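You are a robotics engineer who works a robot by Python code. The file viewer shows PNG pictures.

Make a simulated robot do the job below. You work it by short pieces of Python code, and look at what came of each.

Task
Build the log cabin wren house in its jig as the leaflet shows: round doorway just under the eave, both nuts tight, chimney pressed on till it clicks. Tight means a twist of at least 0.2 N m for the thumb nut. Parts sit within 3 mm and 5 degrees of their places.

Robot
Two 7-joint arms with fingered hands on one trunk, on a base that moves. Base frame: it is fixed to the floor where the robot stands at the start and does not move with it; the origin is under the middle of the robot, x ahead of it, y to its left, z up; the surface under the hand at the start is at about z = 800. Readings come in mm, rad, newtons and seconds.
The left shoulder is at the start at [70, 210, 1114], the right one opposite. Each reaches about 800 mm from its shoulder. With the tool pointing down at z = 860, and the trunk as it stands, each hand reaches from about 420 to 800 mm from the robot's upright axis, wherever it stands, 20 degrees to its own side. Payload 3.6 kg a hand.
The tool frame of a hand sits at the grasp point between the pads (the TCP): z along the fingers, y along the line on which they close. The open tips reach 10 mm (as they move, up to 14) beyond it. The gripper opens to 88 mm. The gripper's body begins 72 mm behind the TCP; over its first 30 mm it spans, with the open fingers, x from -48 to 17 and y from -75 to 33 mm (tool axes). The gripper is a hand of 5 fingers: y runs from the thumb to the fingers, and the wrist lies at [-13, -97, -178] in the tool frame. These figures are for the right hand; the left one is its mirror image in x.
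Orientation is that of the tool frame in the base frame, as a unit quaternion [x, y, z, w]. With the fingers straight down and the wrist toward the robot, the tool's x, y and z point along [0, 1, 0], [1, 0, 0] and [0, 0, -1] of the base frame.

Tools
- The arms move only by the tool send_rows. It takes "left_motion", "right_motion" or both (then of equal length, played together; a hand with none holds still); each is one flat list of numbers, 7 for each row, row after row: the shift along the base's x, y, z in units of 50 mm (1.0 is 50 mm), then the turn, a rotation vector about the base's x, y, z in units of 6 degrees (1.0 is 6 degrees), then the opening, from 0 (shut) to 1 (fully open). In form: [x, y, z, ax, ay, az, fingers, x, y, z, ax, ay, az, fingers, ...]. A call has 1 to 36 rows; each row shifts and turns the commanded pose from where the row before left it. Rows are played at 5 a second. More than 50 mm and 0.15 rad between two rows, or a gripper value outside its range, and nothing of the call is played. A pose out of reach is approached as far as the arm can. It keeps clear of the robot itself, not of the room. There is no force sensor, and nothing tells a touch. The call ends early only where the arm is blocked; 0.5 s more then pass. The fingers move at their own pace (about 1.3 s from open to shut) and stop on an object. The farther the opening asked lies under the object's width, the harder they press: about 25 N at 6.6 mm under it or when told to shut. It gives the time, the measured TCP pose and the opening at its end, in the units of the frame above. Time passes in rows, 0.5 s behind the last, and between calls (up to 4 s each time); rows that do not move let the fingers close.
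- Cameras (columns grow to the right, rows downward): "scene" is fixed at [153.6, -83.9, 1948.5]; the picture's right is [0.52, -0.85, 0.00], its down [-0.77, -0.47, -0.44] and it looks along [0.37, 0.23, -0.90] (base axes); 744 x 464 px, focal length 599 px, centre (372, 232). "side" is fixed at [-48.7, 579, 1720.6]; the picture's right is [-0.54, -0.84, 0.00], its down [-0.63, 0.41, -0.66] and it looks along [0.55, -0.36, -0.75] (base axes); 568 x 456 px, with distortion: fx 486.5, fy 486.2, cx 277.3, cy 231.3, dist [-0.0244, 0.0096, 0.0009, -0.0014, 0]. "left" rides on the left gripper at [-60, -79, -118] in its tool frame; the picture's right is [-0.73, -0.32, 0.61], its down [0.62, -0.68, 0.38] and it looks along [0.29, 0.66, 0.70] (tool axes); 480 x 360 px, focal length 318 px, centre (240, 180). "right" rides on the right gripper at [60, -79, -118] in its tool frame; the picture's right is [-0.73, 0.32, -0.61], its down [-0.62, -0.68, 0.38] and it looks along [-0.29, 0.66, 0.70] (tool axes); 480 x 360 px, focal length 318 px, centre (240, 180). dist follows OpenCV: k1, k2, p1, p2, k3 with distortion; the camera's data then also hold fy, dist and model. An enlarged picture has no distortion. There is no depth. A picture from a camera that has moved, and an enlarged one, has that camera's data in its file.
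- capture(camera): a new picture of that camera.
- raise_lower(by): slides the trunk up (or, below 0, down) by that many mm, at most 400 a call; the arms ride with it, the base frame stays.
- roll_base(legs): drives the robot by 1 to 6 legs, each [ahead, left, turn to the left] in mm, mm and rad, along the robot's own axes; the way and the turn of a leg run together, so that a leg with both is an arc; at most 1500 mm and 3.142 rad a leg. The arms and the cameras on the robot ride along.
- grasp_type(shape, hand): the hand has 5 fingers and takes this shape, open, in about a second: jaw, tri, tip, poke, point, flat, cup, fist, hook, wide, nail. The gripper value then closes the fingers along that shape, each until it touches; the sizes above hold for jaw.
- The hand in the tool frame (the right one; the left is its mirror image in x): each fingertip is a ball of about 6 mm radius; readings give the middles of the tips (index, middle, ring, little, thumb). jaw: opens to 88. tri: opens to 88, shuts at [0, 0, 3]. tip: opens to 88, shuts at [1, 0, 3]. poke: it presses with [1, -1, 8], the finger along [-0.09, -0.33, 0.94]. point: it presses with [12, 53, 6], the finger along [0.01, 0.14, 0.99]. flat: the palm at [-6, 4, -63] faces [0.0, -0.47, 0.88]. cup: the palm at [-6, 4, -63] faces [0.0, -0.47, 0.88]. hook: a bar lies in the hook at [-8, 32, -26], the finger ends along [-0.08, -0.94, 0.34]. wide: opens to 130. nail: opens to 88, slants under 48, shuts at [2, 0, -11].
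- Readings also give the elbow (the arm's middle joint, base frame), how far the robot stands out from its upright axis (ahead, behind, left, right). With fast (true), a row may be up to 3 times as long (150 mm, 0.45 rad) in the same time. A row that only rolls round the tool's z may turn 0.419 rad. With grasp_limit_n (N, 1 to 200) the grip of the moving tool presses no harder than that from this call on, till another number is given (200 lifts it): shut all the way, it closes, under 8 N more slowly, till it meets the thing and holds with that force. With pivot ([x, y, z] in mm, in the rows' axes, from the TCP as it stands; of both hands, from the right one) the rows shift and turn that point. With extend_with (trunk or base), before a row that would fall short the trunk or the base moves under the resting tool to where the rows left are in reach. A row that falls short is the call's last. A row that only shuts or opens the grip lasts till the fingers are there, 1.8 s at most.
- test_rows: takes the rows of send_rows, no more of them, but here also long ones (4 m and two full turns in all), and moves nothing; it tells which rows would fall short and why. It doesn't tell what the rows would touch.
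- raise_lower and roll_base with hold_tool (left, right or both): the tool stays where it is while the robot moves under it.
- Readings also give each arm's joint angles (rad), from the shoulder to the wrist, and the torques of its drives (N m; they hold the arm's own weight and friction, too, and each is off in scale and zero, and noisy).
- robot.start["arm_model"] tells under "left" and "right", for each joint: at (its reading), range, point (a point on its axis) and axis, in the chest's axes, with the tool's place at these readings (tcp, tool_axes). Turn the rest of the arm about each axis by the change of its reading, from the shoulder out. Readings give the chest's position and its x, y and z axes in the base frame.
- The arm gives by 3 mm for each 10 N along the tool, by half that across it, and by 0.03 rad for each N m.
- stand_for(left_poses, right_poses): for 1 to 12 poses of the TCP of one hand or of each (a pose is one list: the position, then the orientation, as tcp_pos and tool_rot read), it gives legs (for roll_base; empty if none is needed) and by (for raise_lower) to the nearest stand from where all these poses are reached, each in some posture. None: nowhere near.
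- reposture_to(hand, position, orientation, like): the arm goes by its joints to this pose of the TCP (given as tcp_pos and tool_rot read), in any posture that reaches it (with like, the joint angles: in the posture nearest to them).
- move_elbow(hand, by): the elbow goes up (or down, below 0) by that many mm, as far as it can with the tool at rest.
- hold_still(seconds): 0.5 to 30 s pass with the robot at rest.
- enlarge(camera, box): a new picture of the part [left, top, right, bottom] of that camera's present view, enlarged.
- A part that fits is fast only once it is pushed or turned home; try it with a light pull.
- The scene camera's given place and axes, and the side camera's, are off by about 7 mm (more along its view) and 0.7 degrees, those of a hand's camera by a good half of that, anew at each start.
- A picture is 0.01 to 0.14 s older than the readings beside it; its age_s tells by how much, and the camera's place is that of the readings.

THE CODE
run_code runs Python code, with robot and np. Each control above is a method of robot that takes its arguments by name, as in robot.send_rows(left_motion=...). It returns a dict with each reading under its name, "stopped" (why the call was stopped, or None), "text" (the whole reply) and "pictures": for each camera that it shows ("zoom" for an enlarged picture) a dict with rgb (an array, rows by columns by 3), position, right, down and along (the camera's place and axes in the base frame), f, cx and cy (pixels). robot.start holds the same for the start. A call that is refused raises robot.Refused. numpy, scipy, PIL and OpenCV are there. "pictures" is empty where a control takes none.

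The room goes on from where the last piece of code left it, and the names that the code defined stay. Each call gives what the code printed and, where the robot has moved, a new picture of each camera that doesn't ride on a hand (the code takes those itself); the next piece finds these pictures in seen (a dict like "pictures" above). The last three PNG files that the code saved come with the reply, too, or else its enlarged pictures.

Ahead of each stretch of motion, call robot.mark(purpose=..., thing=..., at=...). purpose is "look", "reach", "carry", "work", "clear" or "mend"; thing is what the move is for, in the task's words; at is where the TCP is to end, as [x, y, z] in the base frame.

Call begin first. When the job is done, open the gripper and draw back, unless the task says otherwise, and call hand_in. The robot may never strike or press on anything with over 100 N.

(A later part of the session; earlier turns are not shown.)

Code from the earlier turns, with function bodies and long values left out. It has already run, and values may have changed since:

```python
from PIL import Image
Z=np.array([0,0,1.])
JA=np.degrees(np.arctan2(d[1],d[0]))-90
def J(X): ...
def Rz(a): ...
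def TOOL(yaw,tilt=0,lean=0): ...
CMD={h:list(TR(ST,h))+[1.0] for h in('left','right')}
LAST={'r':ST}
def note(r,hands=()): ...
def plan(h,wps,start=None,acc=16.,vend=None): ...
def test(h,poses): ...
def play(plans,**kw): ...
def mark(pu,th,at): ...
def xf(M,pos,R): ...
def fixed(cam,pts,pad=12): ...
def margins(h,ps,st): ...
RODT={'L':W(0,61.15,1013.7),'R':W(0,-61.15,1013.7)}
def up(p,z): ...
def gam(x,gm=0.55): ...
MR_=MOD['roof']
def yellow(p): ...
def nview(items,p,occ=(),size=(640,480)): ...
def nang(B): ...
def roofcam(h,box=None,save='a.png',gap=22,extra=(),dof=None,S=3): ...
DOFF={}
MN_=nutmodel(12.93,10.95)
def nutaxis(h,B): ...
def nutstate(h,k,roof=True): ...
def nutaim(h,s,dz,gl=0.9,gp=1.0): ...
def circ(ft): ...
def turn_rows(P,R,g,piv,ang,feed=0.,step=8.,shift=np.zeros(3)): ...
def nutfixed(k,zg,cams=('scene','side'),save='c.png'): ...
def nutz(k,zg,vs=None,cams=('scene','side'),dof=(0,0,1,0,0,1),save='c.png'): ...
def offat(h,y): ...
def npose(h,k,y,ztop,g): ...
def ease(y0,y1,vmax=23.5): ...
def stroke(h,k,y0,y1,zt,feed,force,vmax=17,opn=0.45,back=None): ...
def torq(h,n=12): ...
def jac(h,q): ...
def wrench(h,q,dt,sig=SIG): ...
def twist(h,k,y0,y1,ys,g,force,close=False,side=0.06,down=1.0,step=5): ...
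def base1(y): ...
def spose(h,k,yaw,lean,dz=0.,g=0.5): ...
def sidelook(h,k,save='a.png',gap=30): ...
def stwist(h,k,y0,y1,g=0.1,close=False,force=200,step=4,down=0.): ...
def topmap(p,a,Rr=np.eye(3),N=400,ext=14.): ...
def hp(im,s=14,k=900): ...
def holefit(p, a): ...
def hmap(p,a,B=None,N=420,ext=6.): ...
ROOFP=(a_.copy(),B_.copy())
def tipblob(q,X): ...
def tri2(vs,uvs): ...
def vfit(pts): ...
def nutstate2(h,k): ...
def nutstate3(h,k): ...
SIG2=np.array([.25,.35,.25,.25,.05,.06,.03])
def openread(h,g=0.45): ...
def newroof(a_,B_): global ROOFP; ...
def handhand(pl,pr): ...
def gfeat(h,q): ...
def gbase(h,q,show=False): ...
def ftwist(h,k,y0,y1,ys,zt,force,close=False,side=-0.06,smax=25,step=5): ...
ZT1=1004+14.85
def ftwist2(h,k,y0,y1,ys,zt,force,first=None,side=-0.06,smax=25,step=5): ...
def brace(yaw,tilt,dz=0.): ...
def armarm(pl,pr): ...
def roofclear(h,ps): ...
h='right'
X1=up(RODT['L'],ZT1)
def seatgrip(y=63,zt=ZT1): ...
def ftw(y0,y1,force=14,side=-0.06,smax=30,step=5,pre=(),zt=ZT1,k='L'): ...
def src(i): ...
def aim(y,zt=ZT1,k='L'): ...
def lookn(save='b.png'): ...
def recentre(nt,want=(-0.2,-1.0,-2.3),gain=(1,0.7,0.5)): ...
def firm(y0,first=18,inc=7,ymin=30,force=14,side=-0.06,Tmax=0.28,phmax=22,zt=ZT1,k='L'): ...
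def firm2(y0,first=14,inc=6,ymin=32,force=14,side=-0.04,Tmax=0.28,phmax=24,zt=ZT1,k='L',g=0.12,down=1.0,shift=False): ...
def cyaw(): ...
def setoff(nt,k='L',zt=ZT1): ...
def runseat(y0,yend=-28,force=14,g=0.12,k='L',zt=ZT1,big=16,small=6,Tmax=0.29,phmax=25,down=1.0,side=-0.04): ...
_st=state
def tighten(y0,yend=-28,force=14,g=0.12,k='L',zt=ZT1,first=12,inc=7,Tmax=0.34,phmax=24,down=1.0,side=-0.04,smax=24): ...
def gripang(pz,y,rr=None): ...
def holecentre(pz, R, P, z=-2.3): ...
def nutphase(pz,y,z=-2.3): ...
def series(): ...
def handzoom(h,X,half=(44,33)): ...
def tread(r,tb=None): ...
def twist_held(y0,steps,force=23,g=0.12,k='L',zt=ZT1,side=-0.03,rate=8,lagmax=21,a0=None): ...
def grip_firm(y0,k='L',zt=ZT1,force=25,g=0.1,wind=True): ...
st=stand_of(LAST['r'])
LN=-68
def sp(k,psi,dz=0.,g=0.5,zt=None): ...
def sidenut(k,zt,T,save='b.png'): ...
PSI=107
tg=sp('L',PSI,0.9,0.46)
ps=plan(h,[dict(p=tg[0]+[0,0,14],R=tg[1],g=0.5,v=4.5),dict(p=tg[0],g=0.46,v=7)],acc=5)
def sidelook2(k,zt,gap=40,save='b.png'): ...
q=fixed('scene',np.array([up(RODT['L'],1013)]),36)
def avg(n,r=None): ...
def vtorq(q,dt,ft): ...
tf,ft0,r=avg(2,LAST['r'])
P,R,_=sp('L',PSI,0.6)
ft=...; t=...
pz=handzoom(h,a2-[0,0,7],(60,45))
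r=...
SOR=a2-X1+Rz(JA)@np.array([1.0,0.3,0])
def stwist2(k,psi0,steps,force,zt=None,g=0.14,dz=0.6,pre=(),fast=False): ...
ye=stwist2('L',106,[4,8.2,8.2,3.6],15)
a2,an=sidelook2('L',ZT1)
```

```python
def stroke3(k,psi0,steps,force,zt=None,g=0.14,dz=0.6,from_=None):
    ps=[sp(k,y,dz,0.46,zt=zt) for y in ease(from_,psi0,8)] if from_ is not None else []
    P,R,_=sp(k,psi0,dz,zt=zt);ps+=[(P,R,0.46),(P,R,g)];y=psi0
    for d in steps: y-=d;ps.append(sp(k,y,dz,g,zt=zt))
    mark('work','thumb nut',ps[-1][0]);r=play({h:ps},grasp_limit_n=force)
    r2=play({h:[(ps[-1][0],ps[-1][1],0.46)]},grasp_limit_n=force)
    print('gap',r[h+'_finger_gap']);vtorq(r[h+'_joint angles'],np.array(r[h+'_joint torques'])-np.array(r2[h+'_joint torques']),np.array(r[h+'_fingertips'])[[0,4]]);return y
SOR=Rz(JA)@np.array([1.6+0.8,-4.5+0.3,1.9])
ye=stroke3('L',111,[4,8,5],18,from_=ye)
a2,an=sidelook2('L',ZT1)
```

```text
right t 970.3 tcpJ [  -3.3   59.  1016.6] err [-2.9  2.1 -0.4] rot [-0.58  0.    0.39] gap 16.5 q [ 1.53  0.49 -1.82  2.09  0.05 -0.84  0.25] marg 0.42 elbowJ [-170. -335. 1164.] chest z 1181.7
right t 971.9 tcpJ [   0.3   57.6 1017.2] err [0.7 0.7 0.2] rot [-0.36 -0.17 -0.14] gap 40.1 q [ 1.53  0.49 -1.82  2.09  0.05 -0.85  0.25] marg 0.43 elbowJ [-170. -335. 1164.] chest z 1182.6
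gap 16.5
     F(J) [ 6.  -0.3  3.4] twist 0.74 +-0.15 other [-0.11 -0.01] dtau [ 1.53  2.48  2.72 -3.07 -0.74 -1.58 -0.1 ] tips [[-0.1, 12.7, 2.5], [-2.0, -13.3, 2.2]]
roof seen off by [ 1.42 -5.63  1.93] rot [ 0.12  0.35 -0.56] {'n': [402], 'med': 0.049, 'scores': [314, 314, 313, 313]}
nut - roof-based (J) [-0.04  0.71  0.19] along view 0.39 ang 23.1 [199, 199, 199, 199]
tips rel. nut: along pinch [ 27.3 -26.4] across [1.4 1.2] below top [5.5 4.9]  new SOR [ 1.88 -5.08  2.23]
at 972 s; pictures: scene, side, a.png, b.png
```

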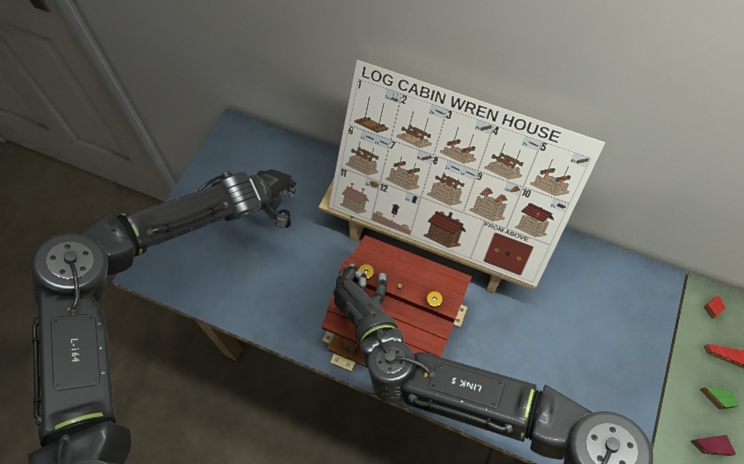

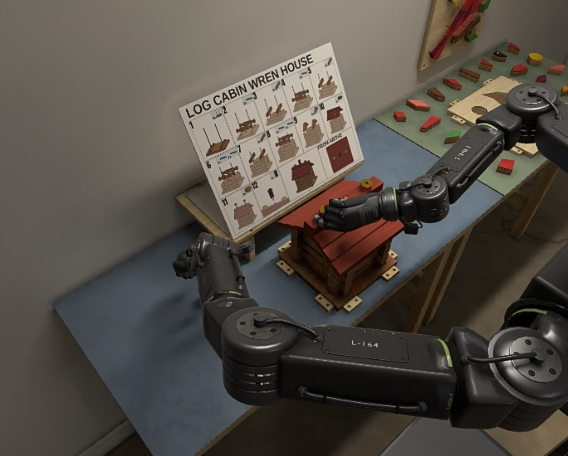

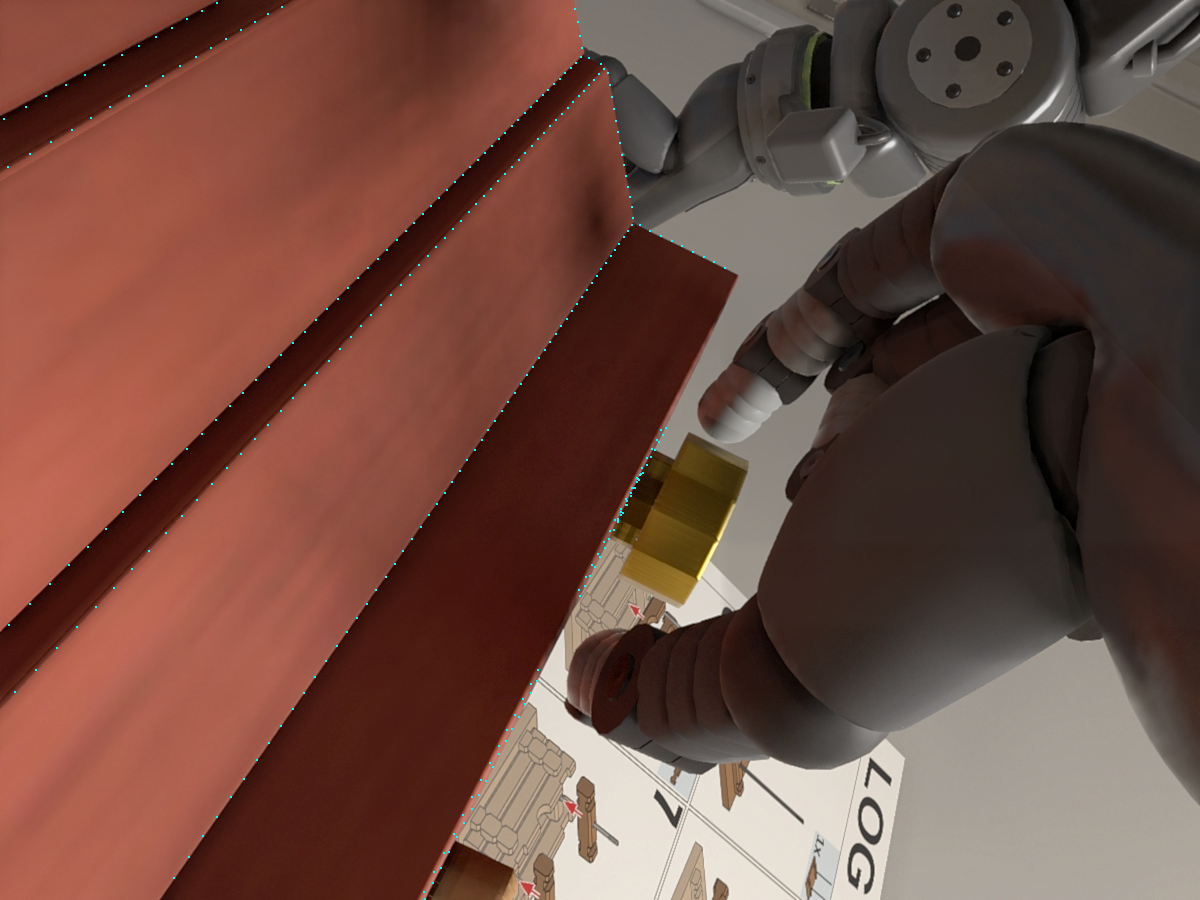

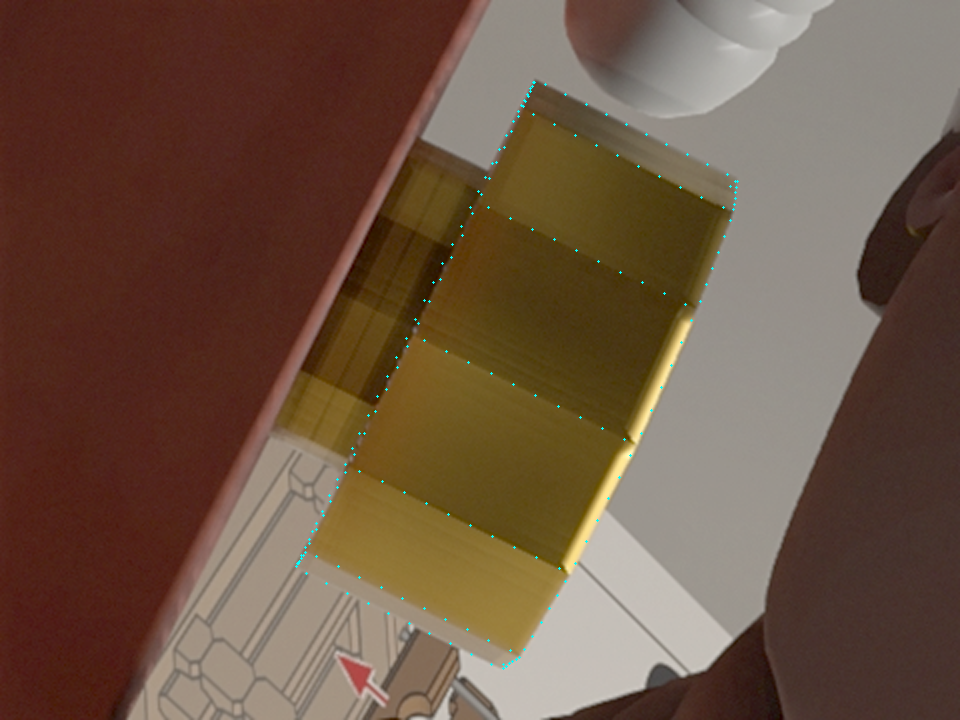

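```python
o=nutz('L',ZT1,dof=(1,1,0,0,0,1),save=None)
SOR=Rz(JA)@np.array([1.9+0.2,-5.0+0.2,2.1])
ye=stroke3('L',112,[4,8.2,8.2,4],15,from_=ye)
a2,an=sidelook2('L',ZT1)
o=nutz('L',ZT1,dof=(1,1,0,0,0,1))
```

```text
nut top above ridge 14.85 ang 23.4 uv [ 0.27 61.47] ['14.85/23/65', '14.85/21/61'] {'n': [90, 82], 'med': 0.091, 'sc': [96, 90, 90, 90]} lean [0. 0.]
right t 975.5 tcpJ [   0.8   58.  1017.6] err [1.5 1.5 0.4] rot [-0.16 -0.03 -0.  ] gap 21.7 q [ 1.51  0.44 -1.79  2.09  0.06 -1.01  0.27] marg 0.41 elbowJ [-167. -322. 1157.] chest z 1180.7
right t 977.2 tcpJ [  -0.7   58.  1016.8] err [-0.1  1.5 -0.4] rot [-0.26 -0.02 -0.06] gap 40.4 q [ 1.51  0.44 -1.8   2.09  0.06 -1.01  0.27] marg 0.40 elbowJ [-165. -318. 1157.] chest z 1180.4
gap 21.7
     F(J) [-2.6 -3.1  2.5] twist 0.44 +-0.16 other [-0.07 -0.02] dtau [ 0.31  0.76  0.22  0.19 -0.15 -0.79  0.01] tips [[1.1, 16.0, 3.2], [-0.9, -16.3, 1.5]]
roof seen off by [ 0.79 -5.11  2.01] rot [-0.02  0.2  -0.75] {'n': [395], 'med': 0.044, 'scores': [312, 309, 309, 309]}
nut - roof-based (J) [0.01 0.51 0.17] along view 0.27 ang 23.1 [177, 177, 177, 177]
tips rel. nut: along pinch [ 26. -27.] across [ 0.7 -0.7] below top [5.5 4.1]  new SOR [ 1.51 -4.67  2.15]
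nut top above ridge 14.85 ang 21.6 uv [ 0.43 61.55] ['14.85/23/65', '14.85/22/51'] {'n': [94, 69], 'med': 0.109, 'sc': [94, 93, 93, 93]} lean [0. 0.]
at 977 s; pictures: scene, side, a.png, b.png, c.png
```

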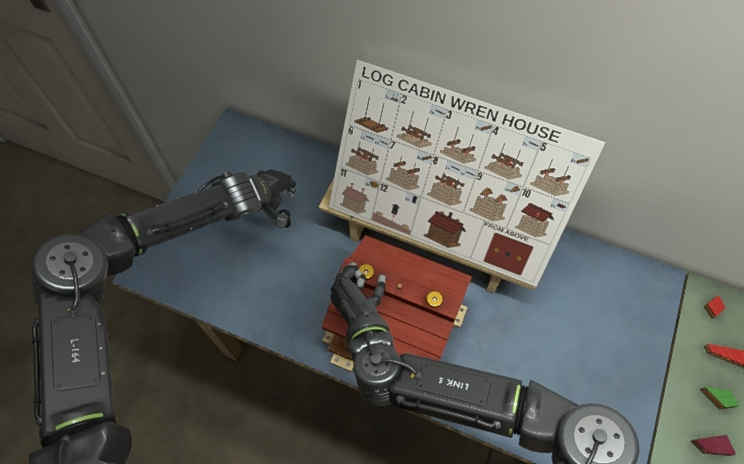

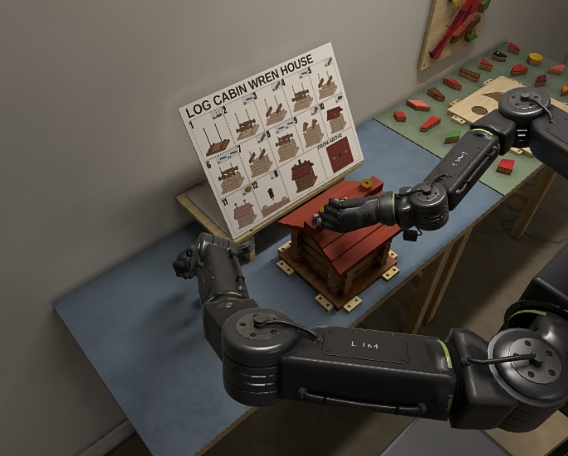

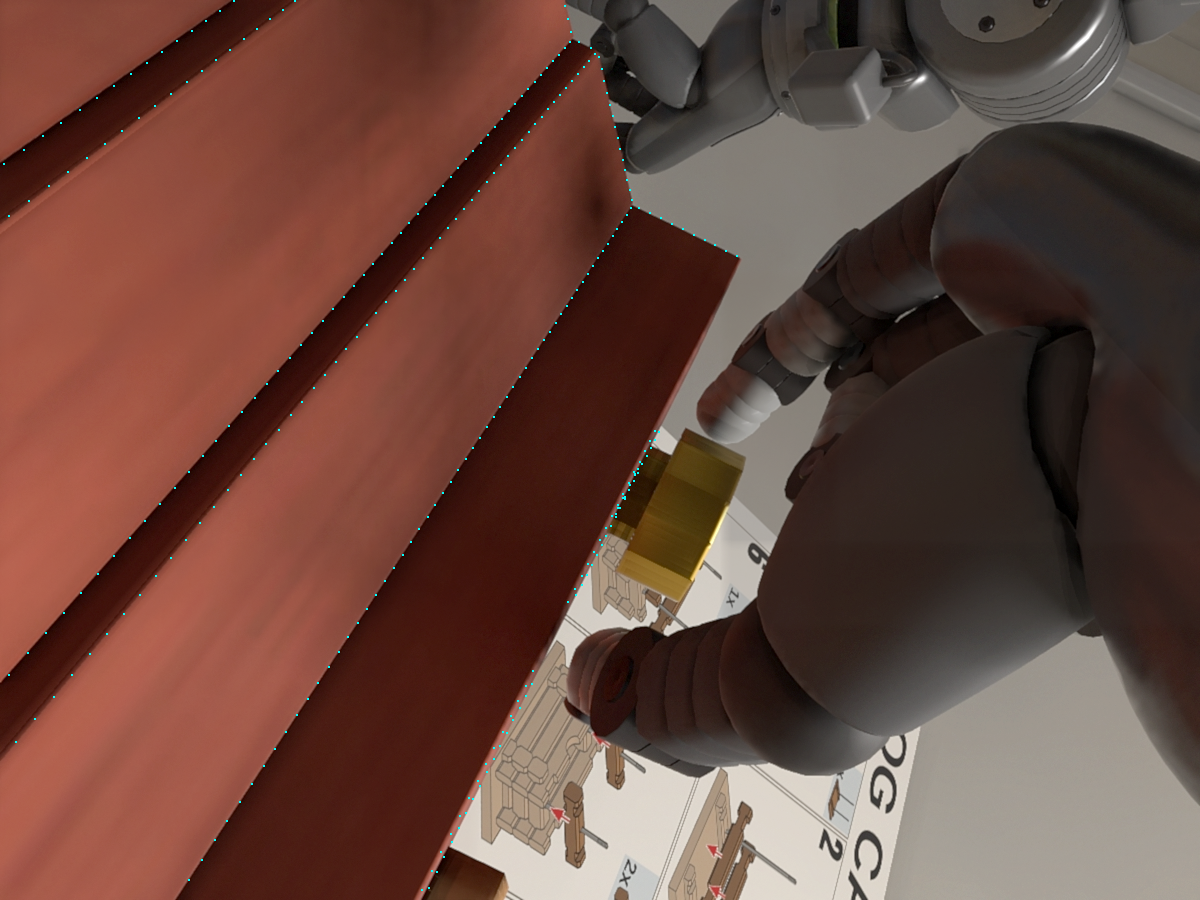

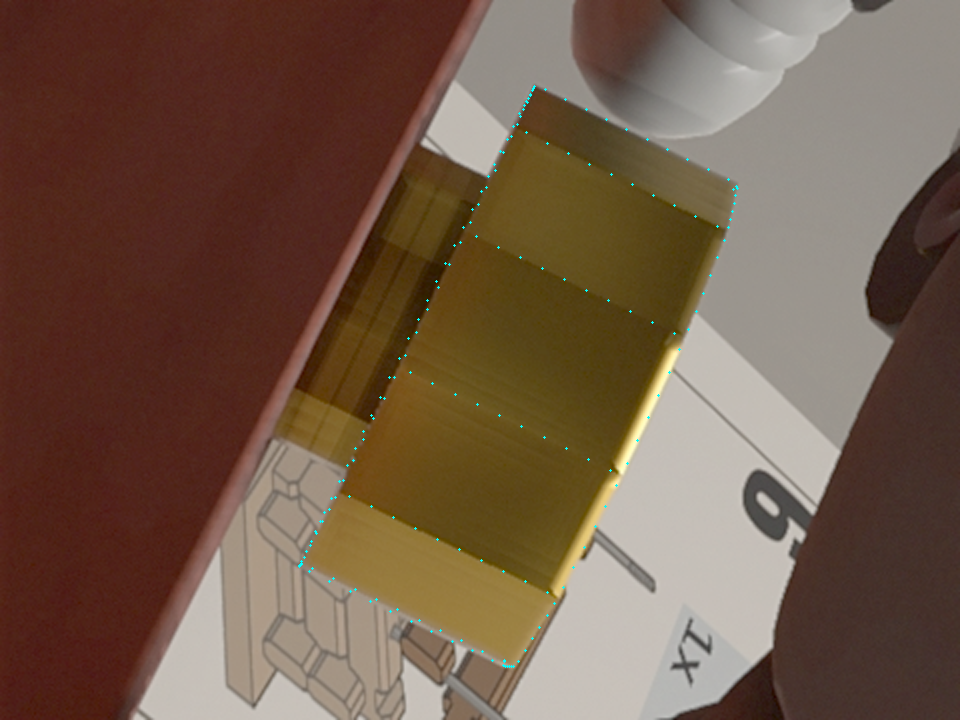

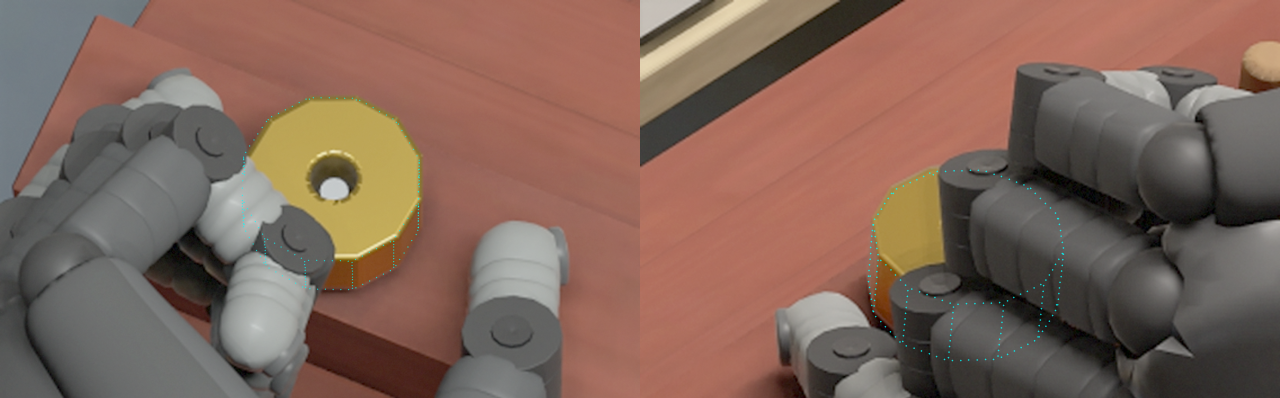

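```python
ML=[]
def holdtwist(k,psi0,steps,force,zt=None,g=0.14,dz=0.8,from_=None,n=7):
    ps=[sp(k,y,dz,0.46,zt=zt) for y in ease(from_,psi0,8)] if from_ is not None else []
    P,R,_=sp(k,psi0,dz,zt=zt);ps+=[(P,R,0.46),(P,R,g)];y=psi0
    for d in steps: y-=d;ps.append(sp(k,y,dz,g,zt=zt))
    mark('work','thumb nut',ps[-1][0]);r=play({h:ps},grasp_limit_n=force);L=[r]
    while len(L)<n:
        ft=np.array(L[-1][h+'_fingertips'])
        if ft[0,1]-ft[4,1]<28.5: print('tips sank');break
        L.append(note(robot.hold_still(seconds=0.5)))
    r2=play({h:[(ps[-1][0],ps[-1][1],0.46)]},grasp_limit_n=force);O=[r2]+[note(robot.hold_still(seconds=0.5)) for i in range(n-1)]
    t0=np.mean([x[h+'_joint torques'] for x in O],0);print('noise',np.std([x[h+'_joint torques'] for x in O],0).round(2))
    for x in L: vtorq(x[h+'_joint angles'],np.array(x[h+'_joint torques'])-t0,np.array(x[h+'_fingertips'])[[0,4]])
    print('mean');vtorq(L[0][h+'_joint angles'],np.mean([x[h+'_joint torques'] for x in L],0)-t0,np.mean([x[h+'_fingertips'] for x in L],0)[[0,4]]);ML.append((k,y,L,O));return y
SOR=Rz(JA)@np.array([1.9+0.5,-4.8+0.9,2.1])
ye=holdtwist('L',112,[4,7,4],15,from_=ye)
a2,an=sidelook2('L',ZT1)
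```

```text
right t 980.8 tcpJ [  -0.7   58.8 1017.3] err [-0.4  1.8 -0.1] rot [-0.4  -0.02  0.44] gap 20.7 q [ 1.52  0.52 -1.81  2.08  0.05 -0.75  0.21] marg 0.44 elbowJ [-175. -342. 1164.] chest z 1185.6
right t 985.5 tcpJ [  -0.6   57.9 1017.5] err [-0.3  0.9  0.1] rot [-0.4   0.05  0.02] gap 40.4 q [ 1.52  0.52 -1.81  2.08  0.05 -0.76  0.21] marg 0.43 elbowJ [-175. -342. 1164.] chest z 1183.8
noise [0.07 0.12 0.09 0.1  0.01 0.01 0.01]
     F(J) [-3.8 -2.6  0.7] twist 0.36 +-0.15 other [-0.07  0.  ] dtau [-0.15  0.3  -0.43  0.72  0.27 -0.31  0.08] tips [[0.4, 15.8, 2.7], [-0.7, -17.2, 2.0]]
     F(J) [-4.6 -3.5  1.3] twist 0.19 +-0.15 other [-0.02  0.  ] dtau [ 0.2   0.4  -0.51  1.04  0.22 -0.18  0.07] tips [[0.4, 15.8, 2.7], [0.6, -17.5, 2.0]]
     F(J) [-3.9 -3.4  0.9] twist 0.11 +-0.15 other [0.02 0.  ] dtau [-0.15  0.65 -0.49  0.87  0.21 -0.15  0.08] tips [[0.4, 15.8, 2.7], [0.6, -17.5, 2.0]]
     F(J) [-4.  -3.4  0.6] twist 0.12 +-0.15 other [-0.03  0.01] dtau [-0.04  0.48 -0.5   0.81  0.31 -0.16  0.05] tips [[1.0, 14.8, 3.0], [0.6, -17.5, 2.0]]
     F(J) [-5.1 -4.1  0.8] twist 0.15 +-0.15 other [-0.01 -0.01] dtau [-0.35  0.54 -1.01  1.26  0.27 -0.18  0.09] tips [[1.0, 14.8, 3.0], [0.6, -17.5, 2.0]]
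     F(J) [-4.1 -3.5  0.3] twist 0.12 +-0.15 other [-0.  0.] dtau [-0.4   0.56 -0.74  0.91  0.33 -0.15  0.08] tips [[1.0, 14.8, 3.0], [0.6, -17.5, 2.0]]
     F(J) [-3.9 -3.3  0.1] twist 0.13 +-0.15 other [-0.01 -0.  ] dtau [-0.63  0.6  -0.86  0.86  0.31 -0.19  0.08] tips [[1.0, 14.8, 3.0], [0.6, -17.5, 2.0]]
mean
     F(J) [-4.2 -3.4  0.7] twist 0.17 +-0.15 other [-0.02  0.  ] dtau [-0.21  0.5  -0.65  0.92  0.27 -0.19  0.08] tips [[0.7, 15.2, 2.9], [0.4, -17.5, 2.0]]
roof seen off by [ 1.29 -4.47  1.01] rot [-0.03  0.08 -0.77] {'n': [407], 'med': 0.042, 'scores': [328, 328, 328, 328]}
nut - roof-based (J) [-0.46 -0.19  0.23] along view -0.46 ang 22.7 [203, 203, 203, 203]
tips rel. nut: along pinch [ 26.8 -26.8] across [1.1 0.7] below top [4.2 3.3]  new SOR [ 1.88 -4.47  1.22]
at 989 s; pictures: scene, side, a.png, b.png
```

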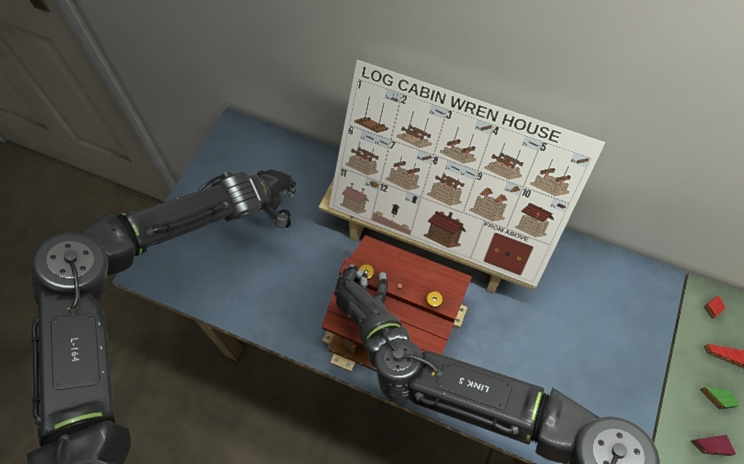

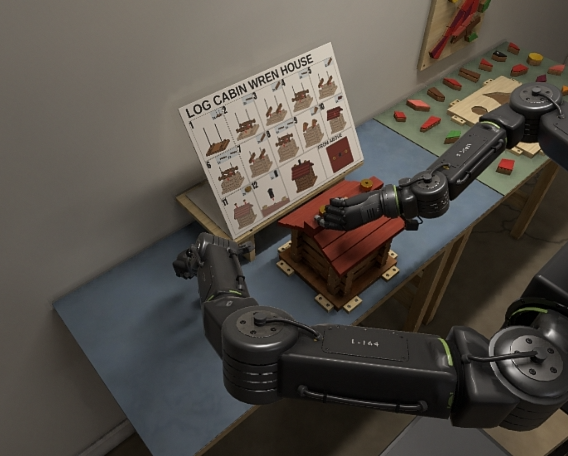

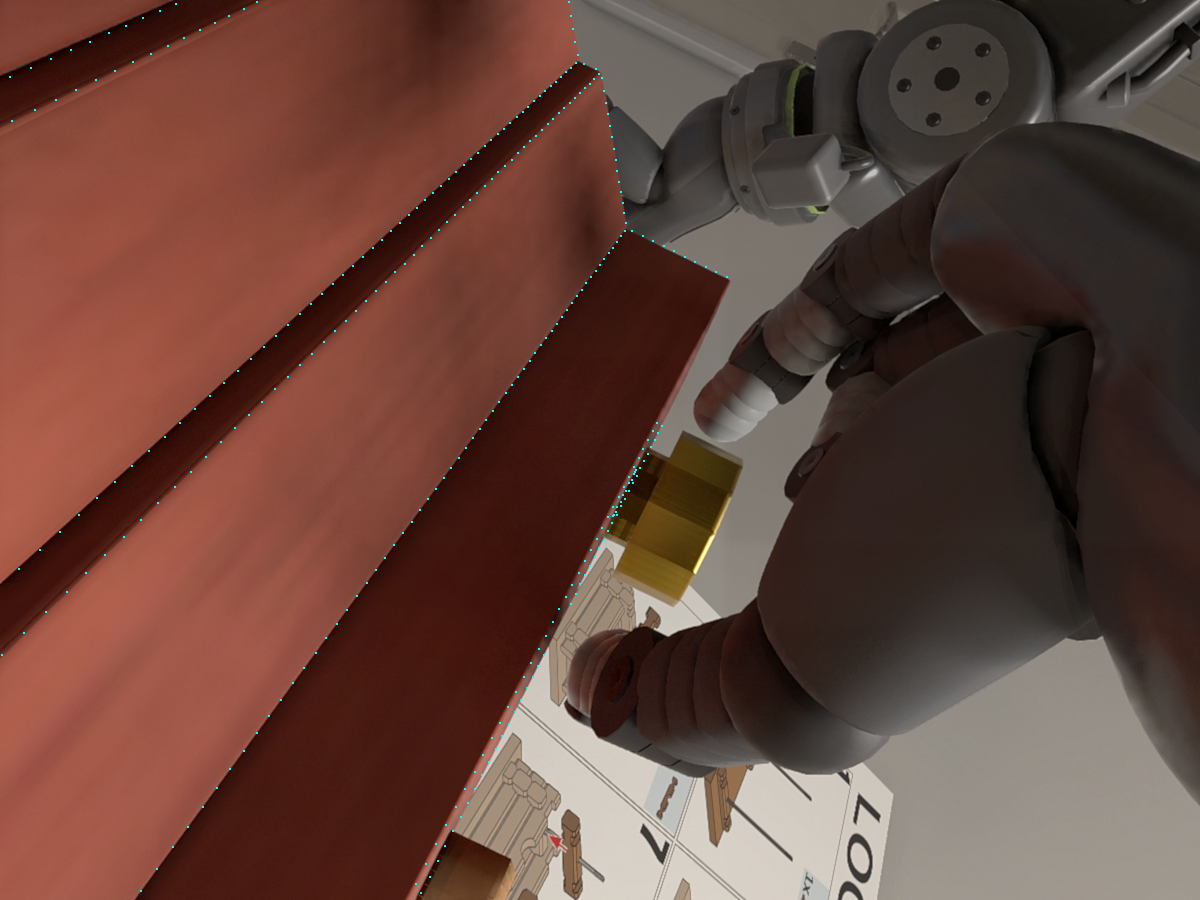

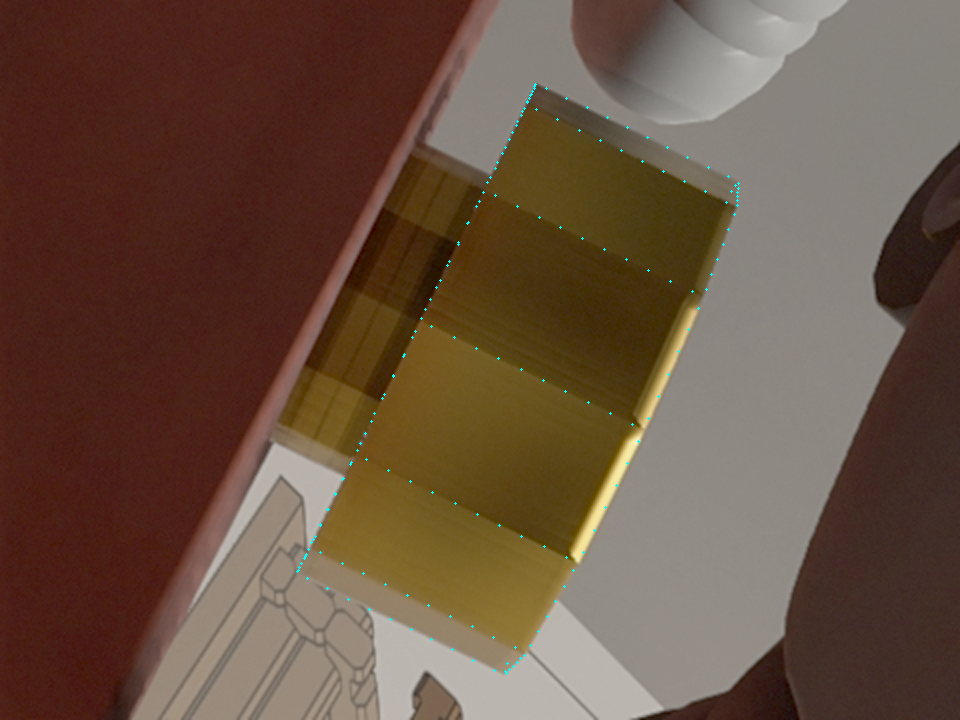

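```python
y=ye;ps=[]
for d in (4,7,4): y-=d;ps.append(sp('L',y,0.8,0.46))
mark('look','thumb nut',ps[-1][0]);r=play({h:ps});ye=y
O=[r]+[note(robot.hold_still(seconds=0.5)) for i in range(6)]
t0=np.mean([x[h+'_joint torques'] for x in O[3:]],0)
for x in O: vtorq(x[h+'_joint angles'],np.array(x[h+'_joint torques'])-t0,np.array(x[h+'_fingertips'])[[0,4]])
```

```text
right t 989.7 tcpJ [  -0.2   58.1 1016.3] err [ 0.1  0.4 -1.1] rot [-0.69  0.12 -0.16] gap 40.5 q [ 1.49  0.38 -1.78  2.08  0.08 -1.15  0.29] marg 0.26 elbowJ [-160. -303. 1156.] chest z 1183.4
     F(J) [-1.  -0.4  0.5] twist 0.04 +-0.16 other [-0.05  0.  ] dtau [ 0.38 -0.32 -0.12  0.25  0.03 -0.03 -0.03] tips [[0.3, 26.3, 3.2], [-0.4, -27.3, 2.5]]
     F(J) [ 0.1 -0.1  0. ] twist -0.02 +-0.16 other [-0.01  0.  ] dtau [ 0.07  0.04  0.07 -0.06  0.01 -0.   -0.02] tips [[0.3, 26.3, 3.2], [-0.4, -27.3, 2.5]]
     F(J) [ 0.1 -0.1 -0.1] twist -0.03 +-0.16 other [0.03 0.  ] dtau [-0.07  0.18  0.04 -0.03 -0.01  0.01  0.01] tips [[0.3, 26.3, 3.2], [-0.4, -27.3, 2.5]]
     F(J) [-0.1 -0.2 -0.1] twist -0.03 +-0.16 other [ 0. -0.] dtau [-0.11  0.05 -0.05  0.03  0.01 -0.   -0.01] tips [[0.3, 26.3, 3.2], [-0.4, -27.3, 2.5]]
     F(J) [-0.2 -0.   0.2] twist -0.01 +-0.16 other [ 0.02 -0.  ] dtau [ 0.16 -0.07 -0.12  0.1  -0.03  0.02  0.01] tips [[0.3, 26.3, 3.2], [-0.4, -27.3, 2.5]]
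     F(J) [-0.1  0.4  0. ] twist 0.11 +-0.16 other [-0.03 -0.  ] dtau [-0.04 -0.18  0.13 -0.02  0.01 -0.02  0.01] tips [[0.3, 26.3, 3.2], [-0.4, -27.3, 2.5]]
     F(J) [ 0.4 -0.2 -0.2] twist -0.07 +-0.16 other [0.01 0.  ] dtau [-0.01  0.21  0.03 -0.12  0.01  0.01 -0.02] tips [[0.3, 26.3, 3.2], [-0.4, -27.3, 2.5]]
at 993 s; pictures: scene, side
```

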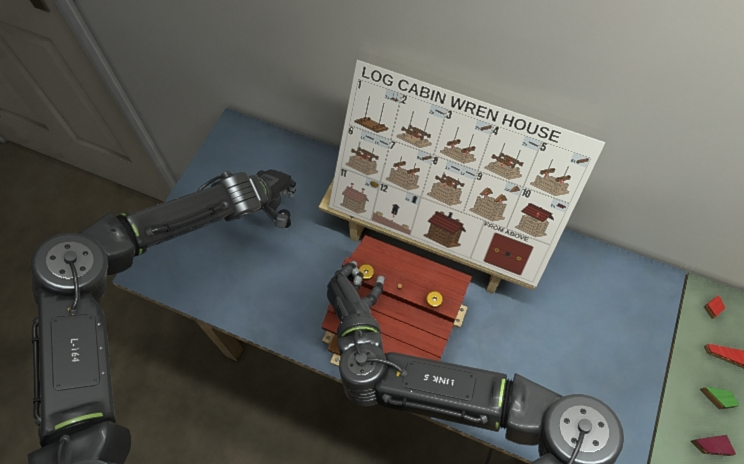

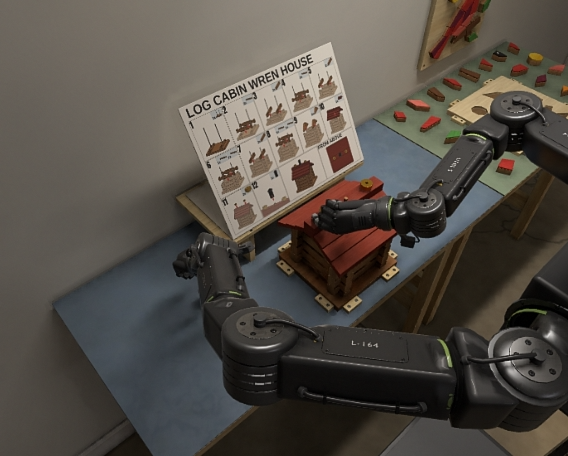

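```python
o2=nutz('R',1004+15.3,dof=(1,1,1,0,0,1));ZT2=1004+15.0;A2_0=nang(o2[1])
SOR=Rz(JA)@np.array([0.9,-4.9,1.8])+np.r_[(o2[0]-RODT['R'])[:2],0]
P,R,g_=CMD[h];tg=sp('R',112,20,0.46,zt=ZT2)
ps=plan(h,[dict(p=P+[0,0,23],R=TOOL(86,0,LN),v=16,b=9),dict(p=tg[0]+[0,0,3],R=tg[1],v=36,b=3),dict(p=tg[0],v=10)])
RH=xf(MR_,*ROOFP)['H']+xf(MN_,up(RODT['L'],ZT1),np.eye(3))['H']+xf(MN_,up(RODT['R'],ZT2),np.eye(3))['H']
print(len(ps),test(h,ps),margins(h,ps,st),[J(x[0]).round(0).tolist() for x in ps])
mark('reach','thumb nut',sp('R',112,0,zt=ZT2)[0]);r=play({h:ps},grasp_limit_n=15)
a2,an=sidelook2('R',ZT2)
```

```text
nut top above ridge 15.33 ang 24.1 uv [ -0.36 -61.15] ['-20.37/25/116', '12.64/24/104'] {'n': [136, 133], 'med': 0.095, 'sc': [191, 191, 191, 191]} lean [0. 0.]
8 every row is in reach 0.34/125/j6 0.40/118/j6 0.38/58/j4 0.34/50/j4 0.34/50/j4 0.37/50/j4 0.40/50/j4 0.41/50/j4 [[-0.0, 58.0, 1025.0], [-0.0, 56.0, 1038.0], [-1.0, 40.0, 1040.0], [-1.0, 12.0, 1040.0], [-1.0, -17.0, 1040.0], [-1.0, -45.0, 1040.0], [-2.0, -63.0, 1039.0], [-2.0, -67.0, 1036.0]]
right t 995.6 tcpJ [  -1.1  -66.5 1037.6] err [0.6 0.4 1.2] rot [-0.22 -0.32  0.06] gap 40.5 q [ 1.74  0.98 -1.99  2.11  0.19 -0.06 -0.01] marg 0.40 elbowJ [-262. -454. 1204.] chest z 1182.2
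roof seen off by [-0.4  -2.7   0.65] rot [-0.11 -0.03 -0.93] {'n': [950], 'med': 0.069, 'scores': [766, 766, 766, 758]}
nut - roof-based (J) [ 0.16 -0.74  0.24] along view -0.52 ang 23.8 [151, 150, 150, 150]
tips rel. nut: along pinch [ 24.1 -29.5] across [1.2 0.9] below top [-14.9 -15.8]  new SOR [-1.08 -3.14  0.99]
at 996 s; pictures: scene, side, c.png, a.png, b.png
```

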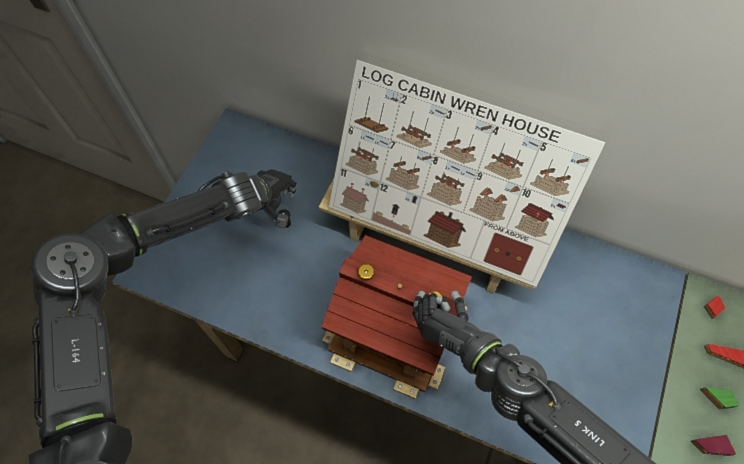

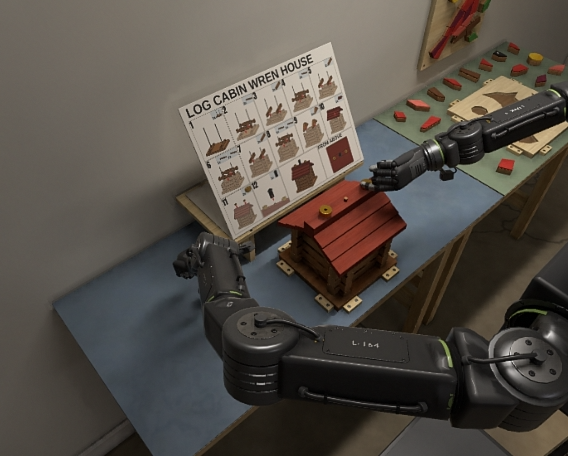

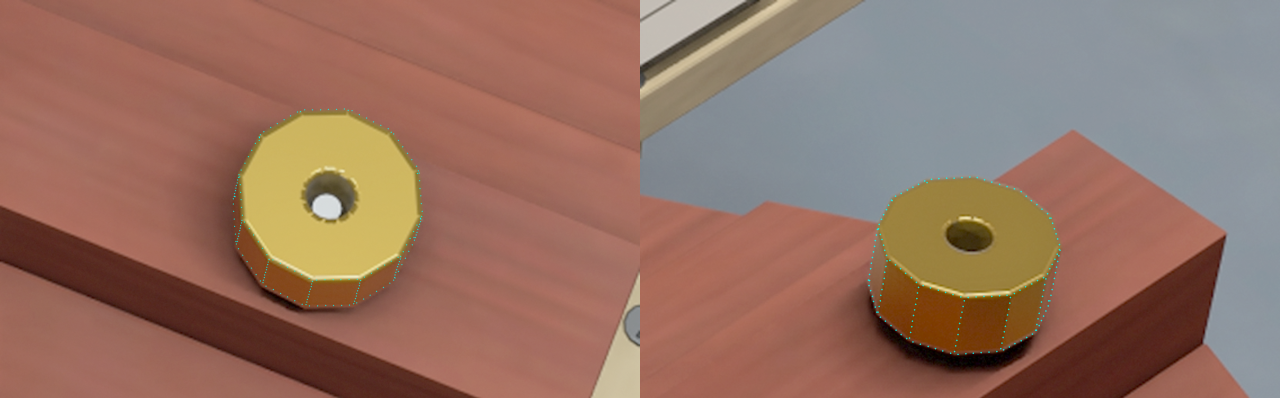

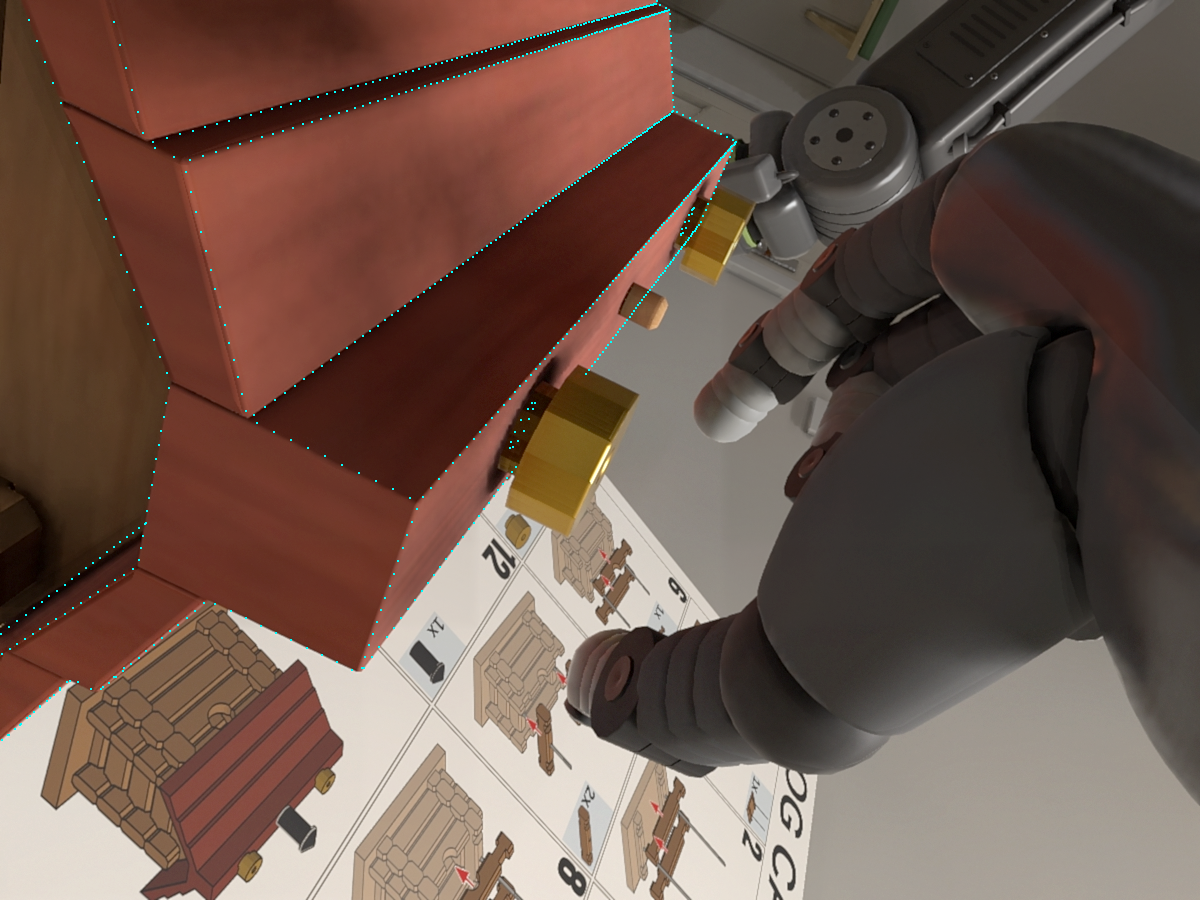

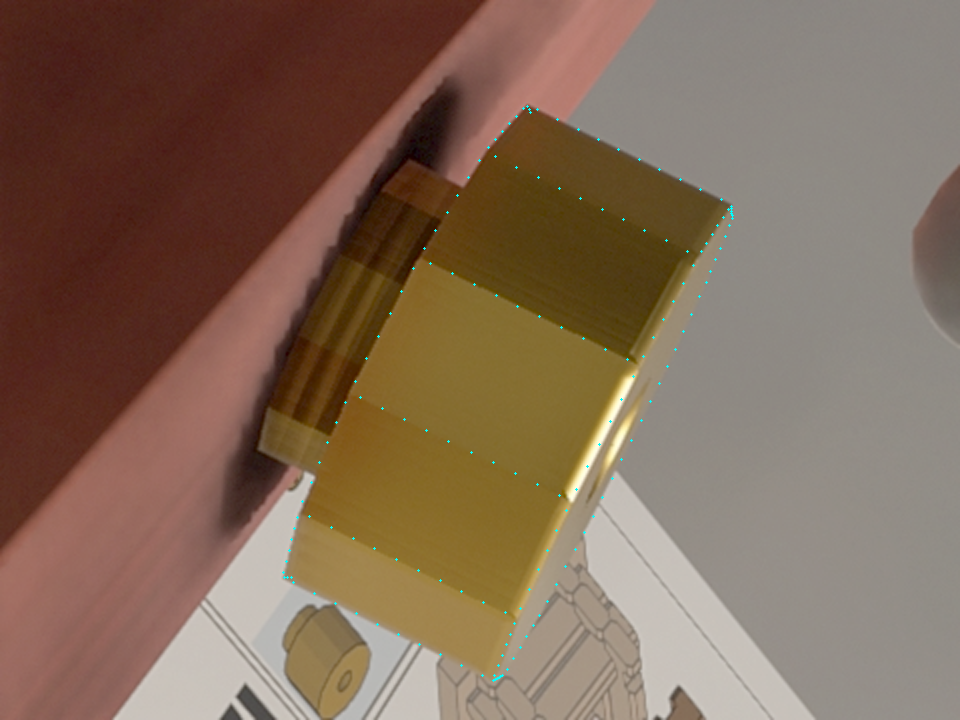

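```python
X2=up(RODT['R'],ZT2);SOR=a2-X2+[0,0,0.4]
tg=sp('R',113,0.8,0.46,zt=ZT2);ps=plan(h,[dict(p=tg[0],R=tg[1],v=7)],acc=5)
mark('reach','thumb nut',tg[0]);r=play({h:ps},grasp_limit_n=15)
a2,an=sidelook2('R',ZT2,save=None)
e=a2-X2-SOR
if np.linalg.norm(e)<2.5:
    SOR=a2-X2+Rz(JA)@np.array([0.4,0.3,0])
    ye=stroke3('R',113,[4,8.2,8.2,4],15,zt=ZT2,dz=0.6)
    a2,an=sidelook2('R',ZT2)
```

```text
right t 997.1 tcpJ [  -2.   -64.2 1017. ] err [1.1 1.  0.2] rot [-0.22 -0.1   0.09] gap 40.5 q [ 1.64  0.98 -1.94  2.1   0.15 -0.05 -0.03] marg 0.42 elbowJ [-261. -455. 1186.] chest z 1182.2
roof seen off by [ 2.08 -3.76  0.51] rot [-0.08  0.22 -1.01] {'n': [956], 'med': 0.104, 'scores': [798, 797, 795, 778]}
nut - roof-based (J) [-0.06 -0.79  0.22] along view -0.66 ang 23.8 [172, 172, 172, 172]
tips rel. nut: along pinch [ 28.2 -25.4] across [-1.2 -1.6] below top [4.5 3.6]  new SOR [ 1.22 -4.19  0.85]
at 997 s; pictures: scene, side, a.png
```

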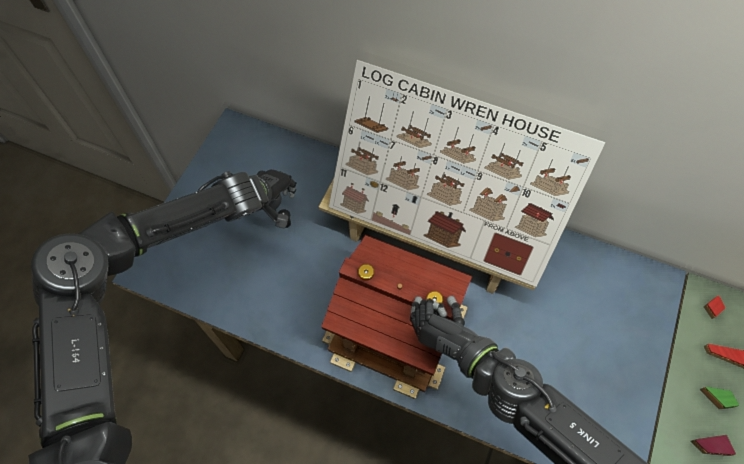

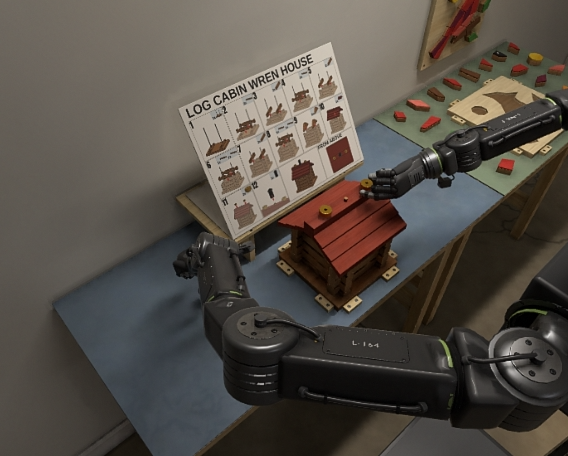

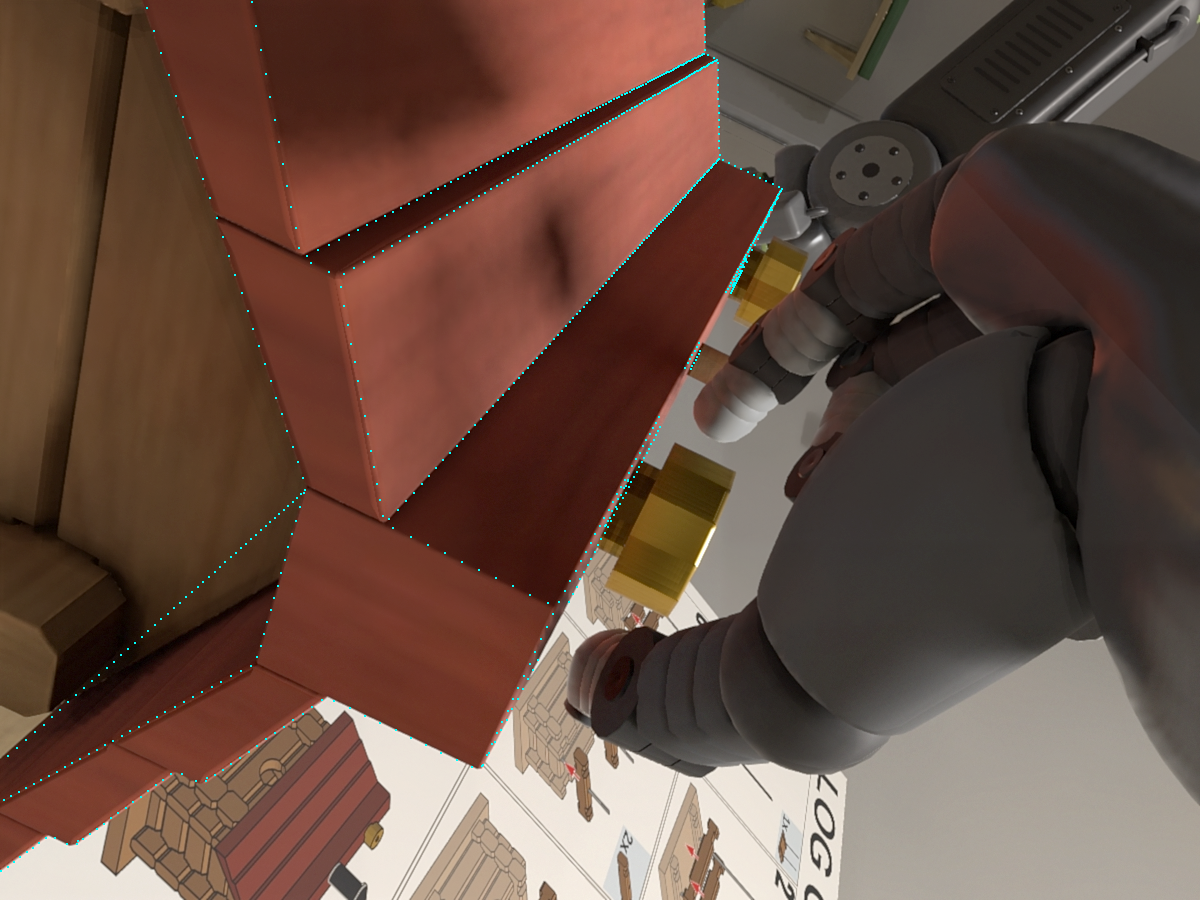

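```python
SOR=a2-X2+Rz(JA)@np.array([0.4,0.1,0]);tg=sp('R',113,0.5,0.46,zt=ZT2)
mark('reach','thumb nut',tg[0]);r=play({h:[tg]},grasp_limit_n=15)
a2,an=sidelook2('R',ZT2,save=None);e=Rz(JA).T@(a2-X2-SOR);print(e.round(2))
if np.linalg.norm(e)<1.8:
    SOR=SOR+0.7*(Rz(JA)@(e+[0.4,0.1,0]))
    ye=stroke3('R',113,[4,8.2,8.2,4],15,zt=ZT2,dz=0.5)
    a2,an=sidelook2('R',ZT2)
```

```text
right t 997.6 tcpJ [  -1.4  -64.9 1016.7] err [-1.   1.3  0.7] rot [-0.22 -0.1   0.09] gap 40.5 q [ 1.64  0.98 -1.95  2.09  0.15 -0.04 -0.03] marg 0.43 elbowJ [-262. -456. 1185.] chest z 1182.2
roof seen off by [ 1.72 -3.92  0.79] rot [-0.1   0.15 -0.92] {'n': [934], 'med': 0.097, 'scores': [777, 777, 776, 749]}
nut - roof-based (J) [ 0.06 -0.56  0.24] along view -0.40 ang 23.7 [145, 144, 144, 144]
tips rel. nut: along pinch [ 26.2 -27.4] across [1.2 0.8] below top [5.7 4.8]  new SOR [ 0.96 -4.23  1.16]
[-0.66 -0.14  0.32]
right t 1000.0 tcpJ [   0.8  -62.7 1016.8] err [1.7 2.5 0.6] rot [-0.22  0.16  0.34] gap 21.2 q [ 1.45  0.89 -1.75  2.26  0.04 -0.74  0.13] marg 0.25 elbowJ [-242. -436. 1152.] chest z 1180.4
right t 1001.6 tcpJ [  -1.5  -64.6 1017.1] err [-0.6  0.7  0.9] rot [-0.45  0.09  0.05] gap 39.9 q [ 1.45  0.88 -1.75  2.27  0.05 -0.74  0.13] marg 0.25 elbowJ [-242. -436. 1152.] chest z 1179.8
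gap 21.2
     F(J) [-4.5 -1.9 -0.3] twist 0.33 +-0.15 other [-0.1  0. ] dtau [-0.45  0.2  -1.13  0.82  0.42 -0.27  0.09] tips [[2.8, 15.0, 3.1], [0.2, -16.0, 1.5]]
roof seen off by [ 0.48 -4.56  0.64] rot [-0.03  0.32 -1.13] {'n': [804], 'med': 0.094, 'scores': [706, 705, 705, 705]}
nut - roof-based (J) [-0.08 -0.45  0.22] along view -0.28 ang 22.9 [189, 189, 189, 189]
tips rel. nut: along pinch [ 26.9 -26.8] across [2.9 1. ] below top [5.  4.3]  new SOR [-0.58 -4.9   0.91]
at 1002 s; pictures: scene, side, a.png, b.png
```

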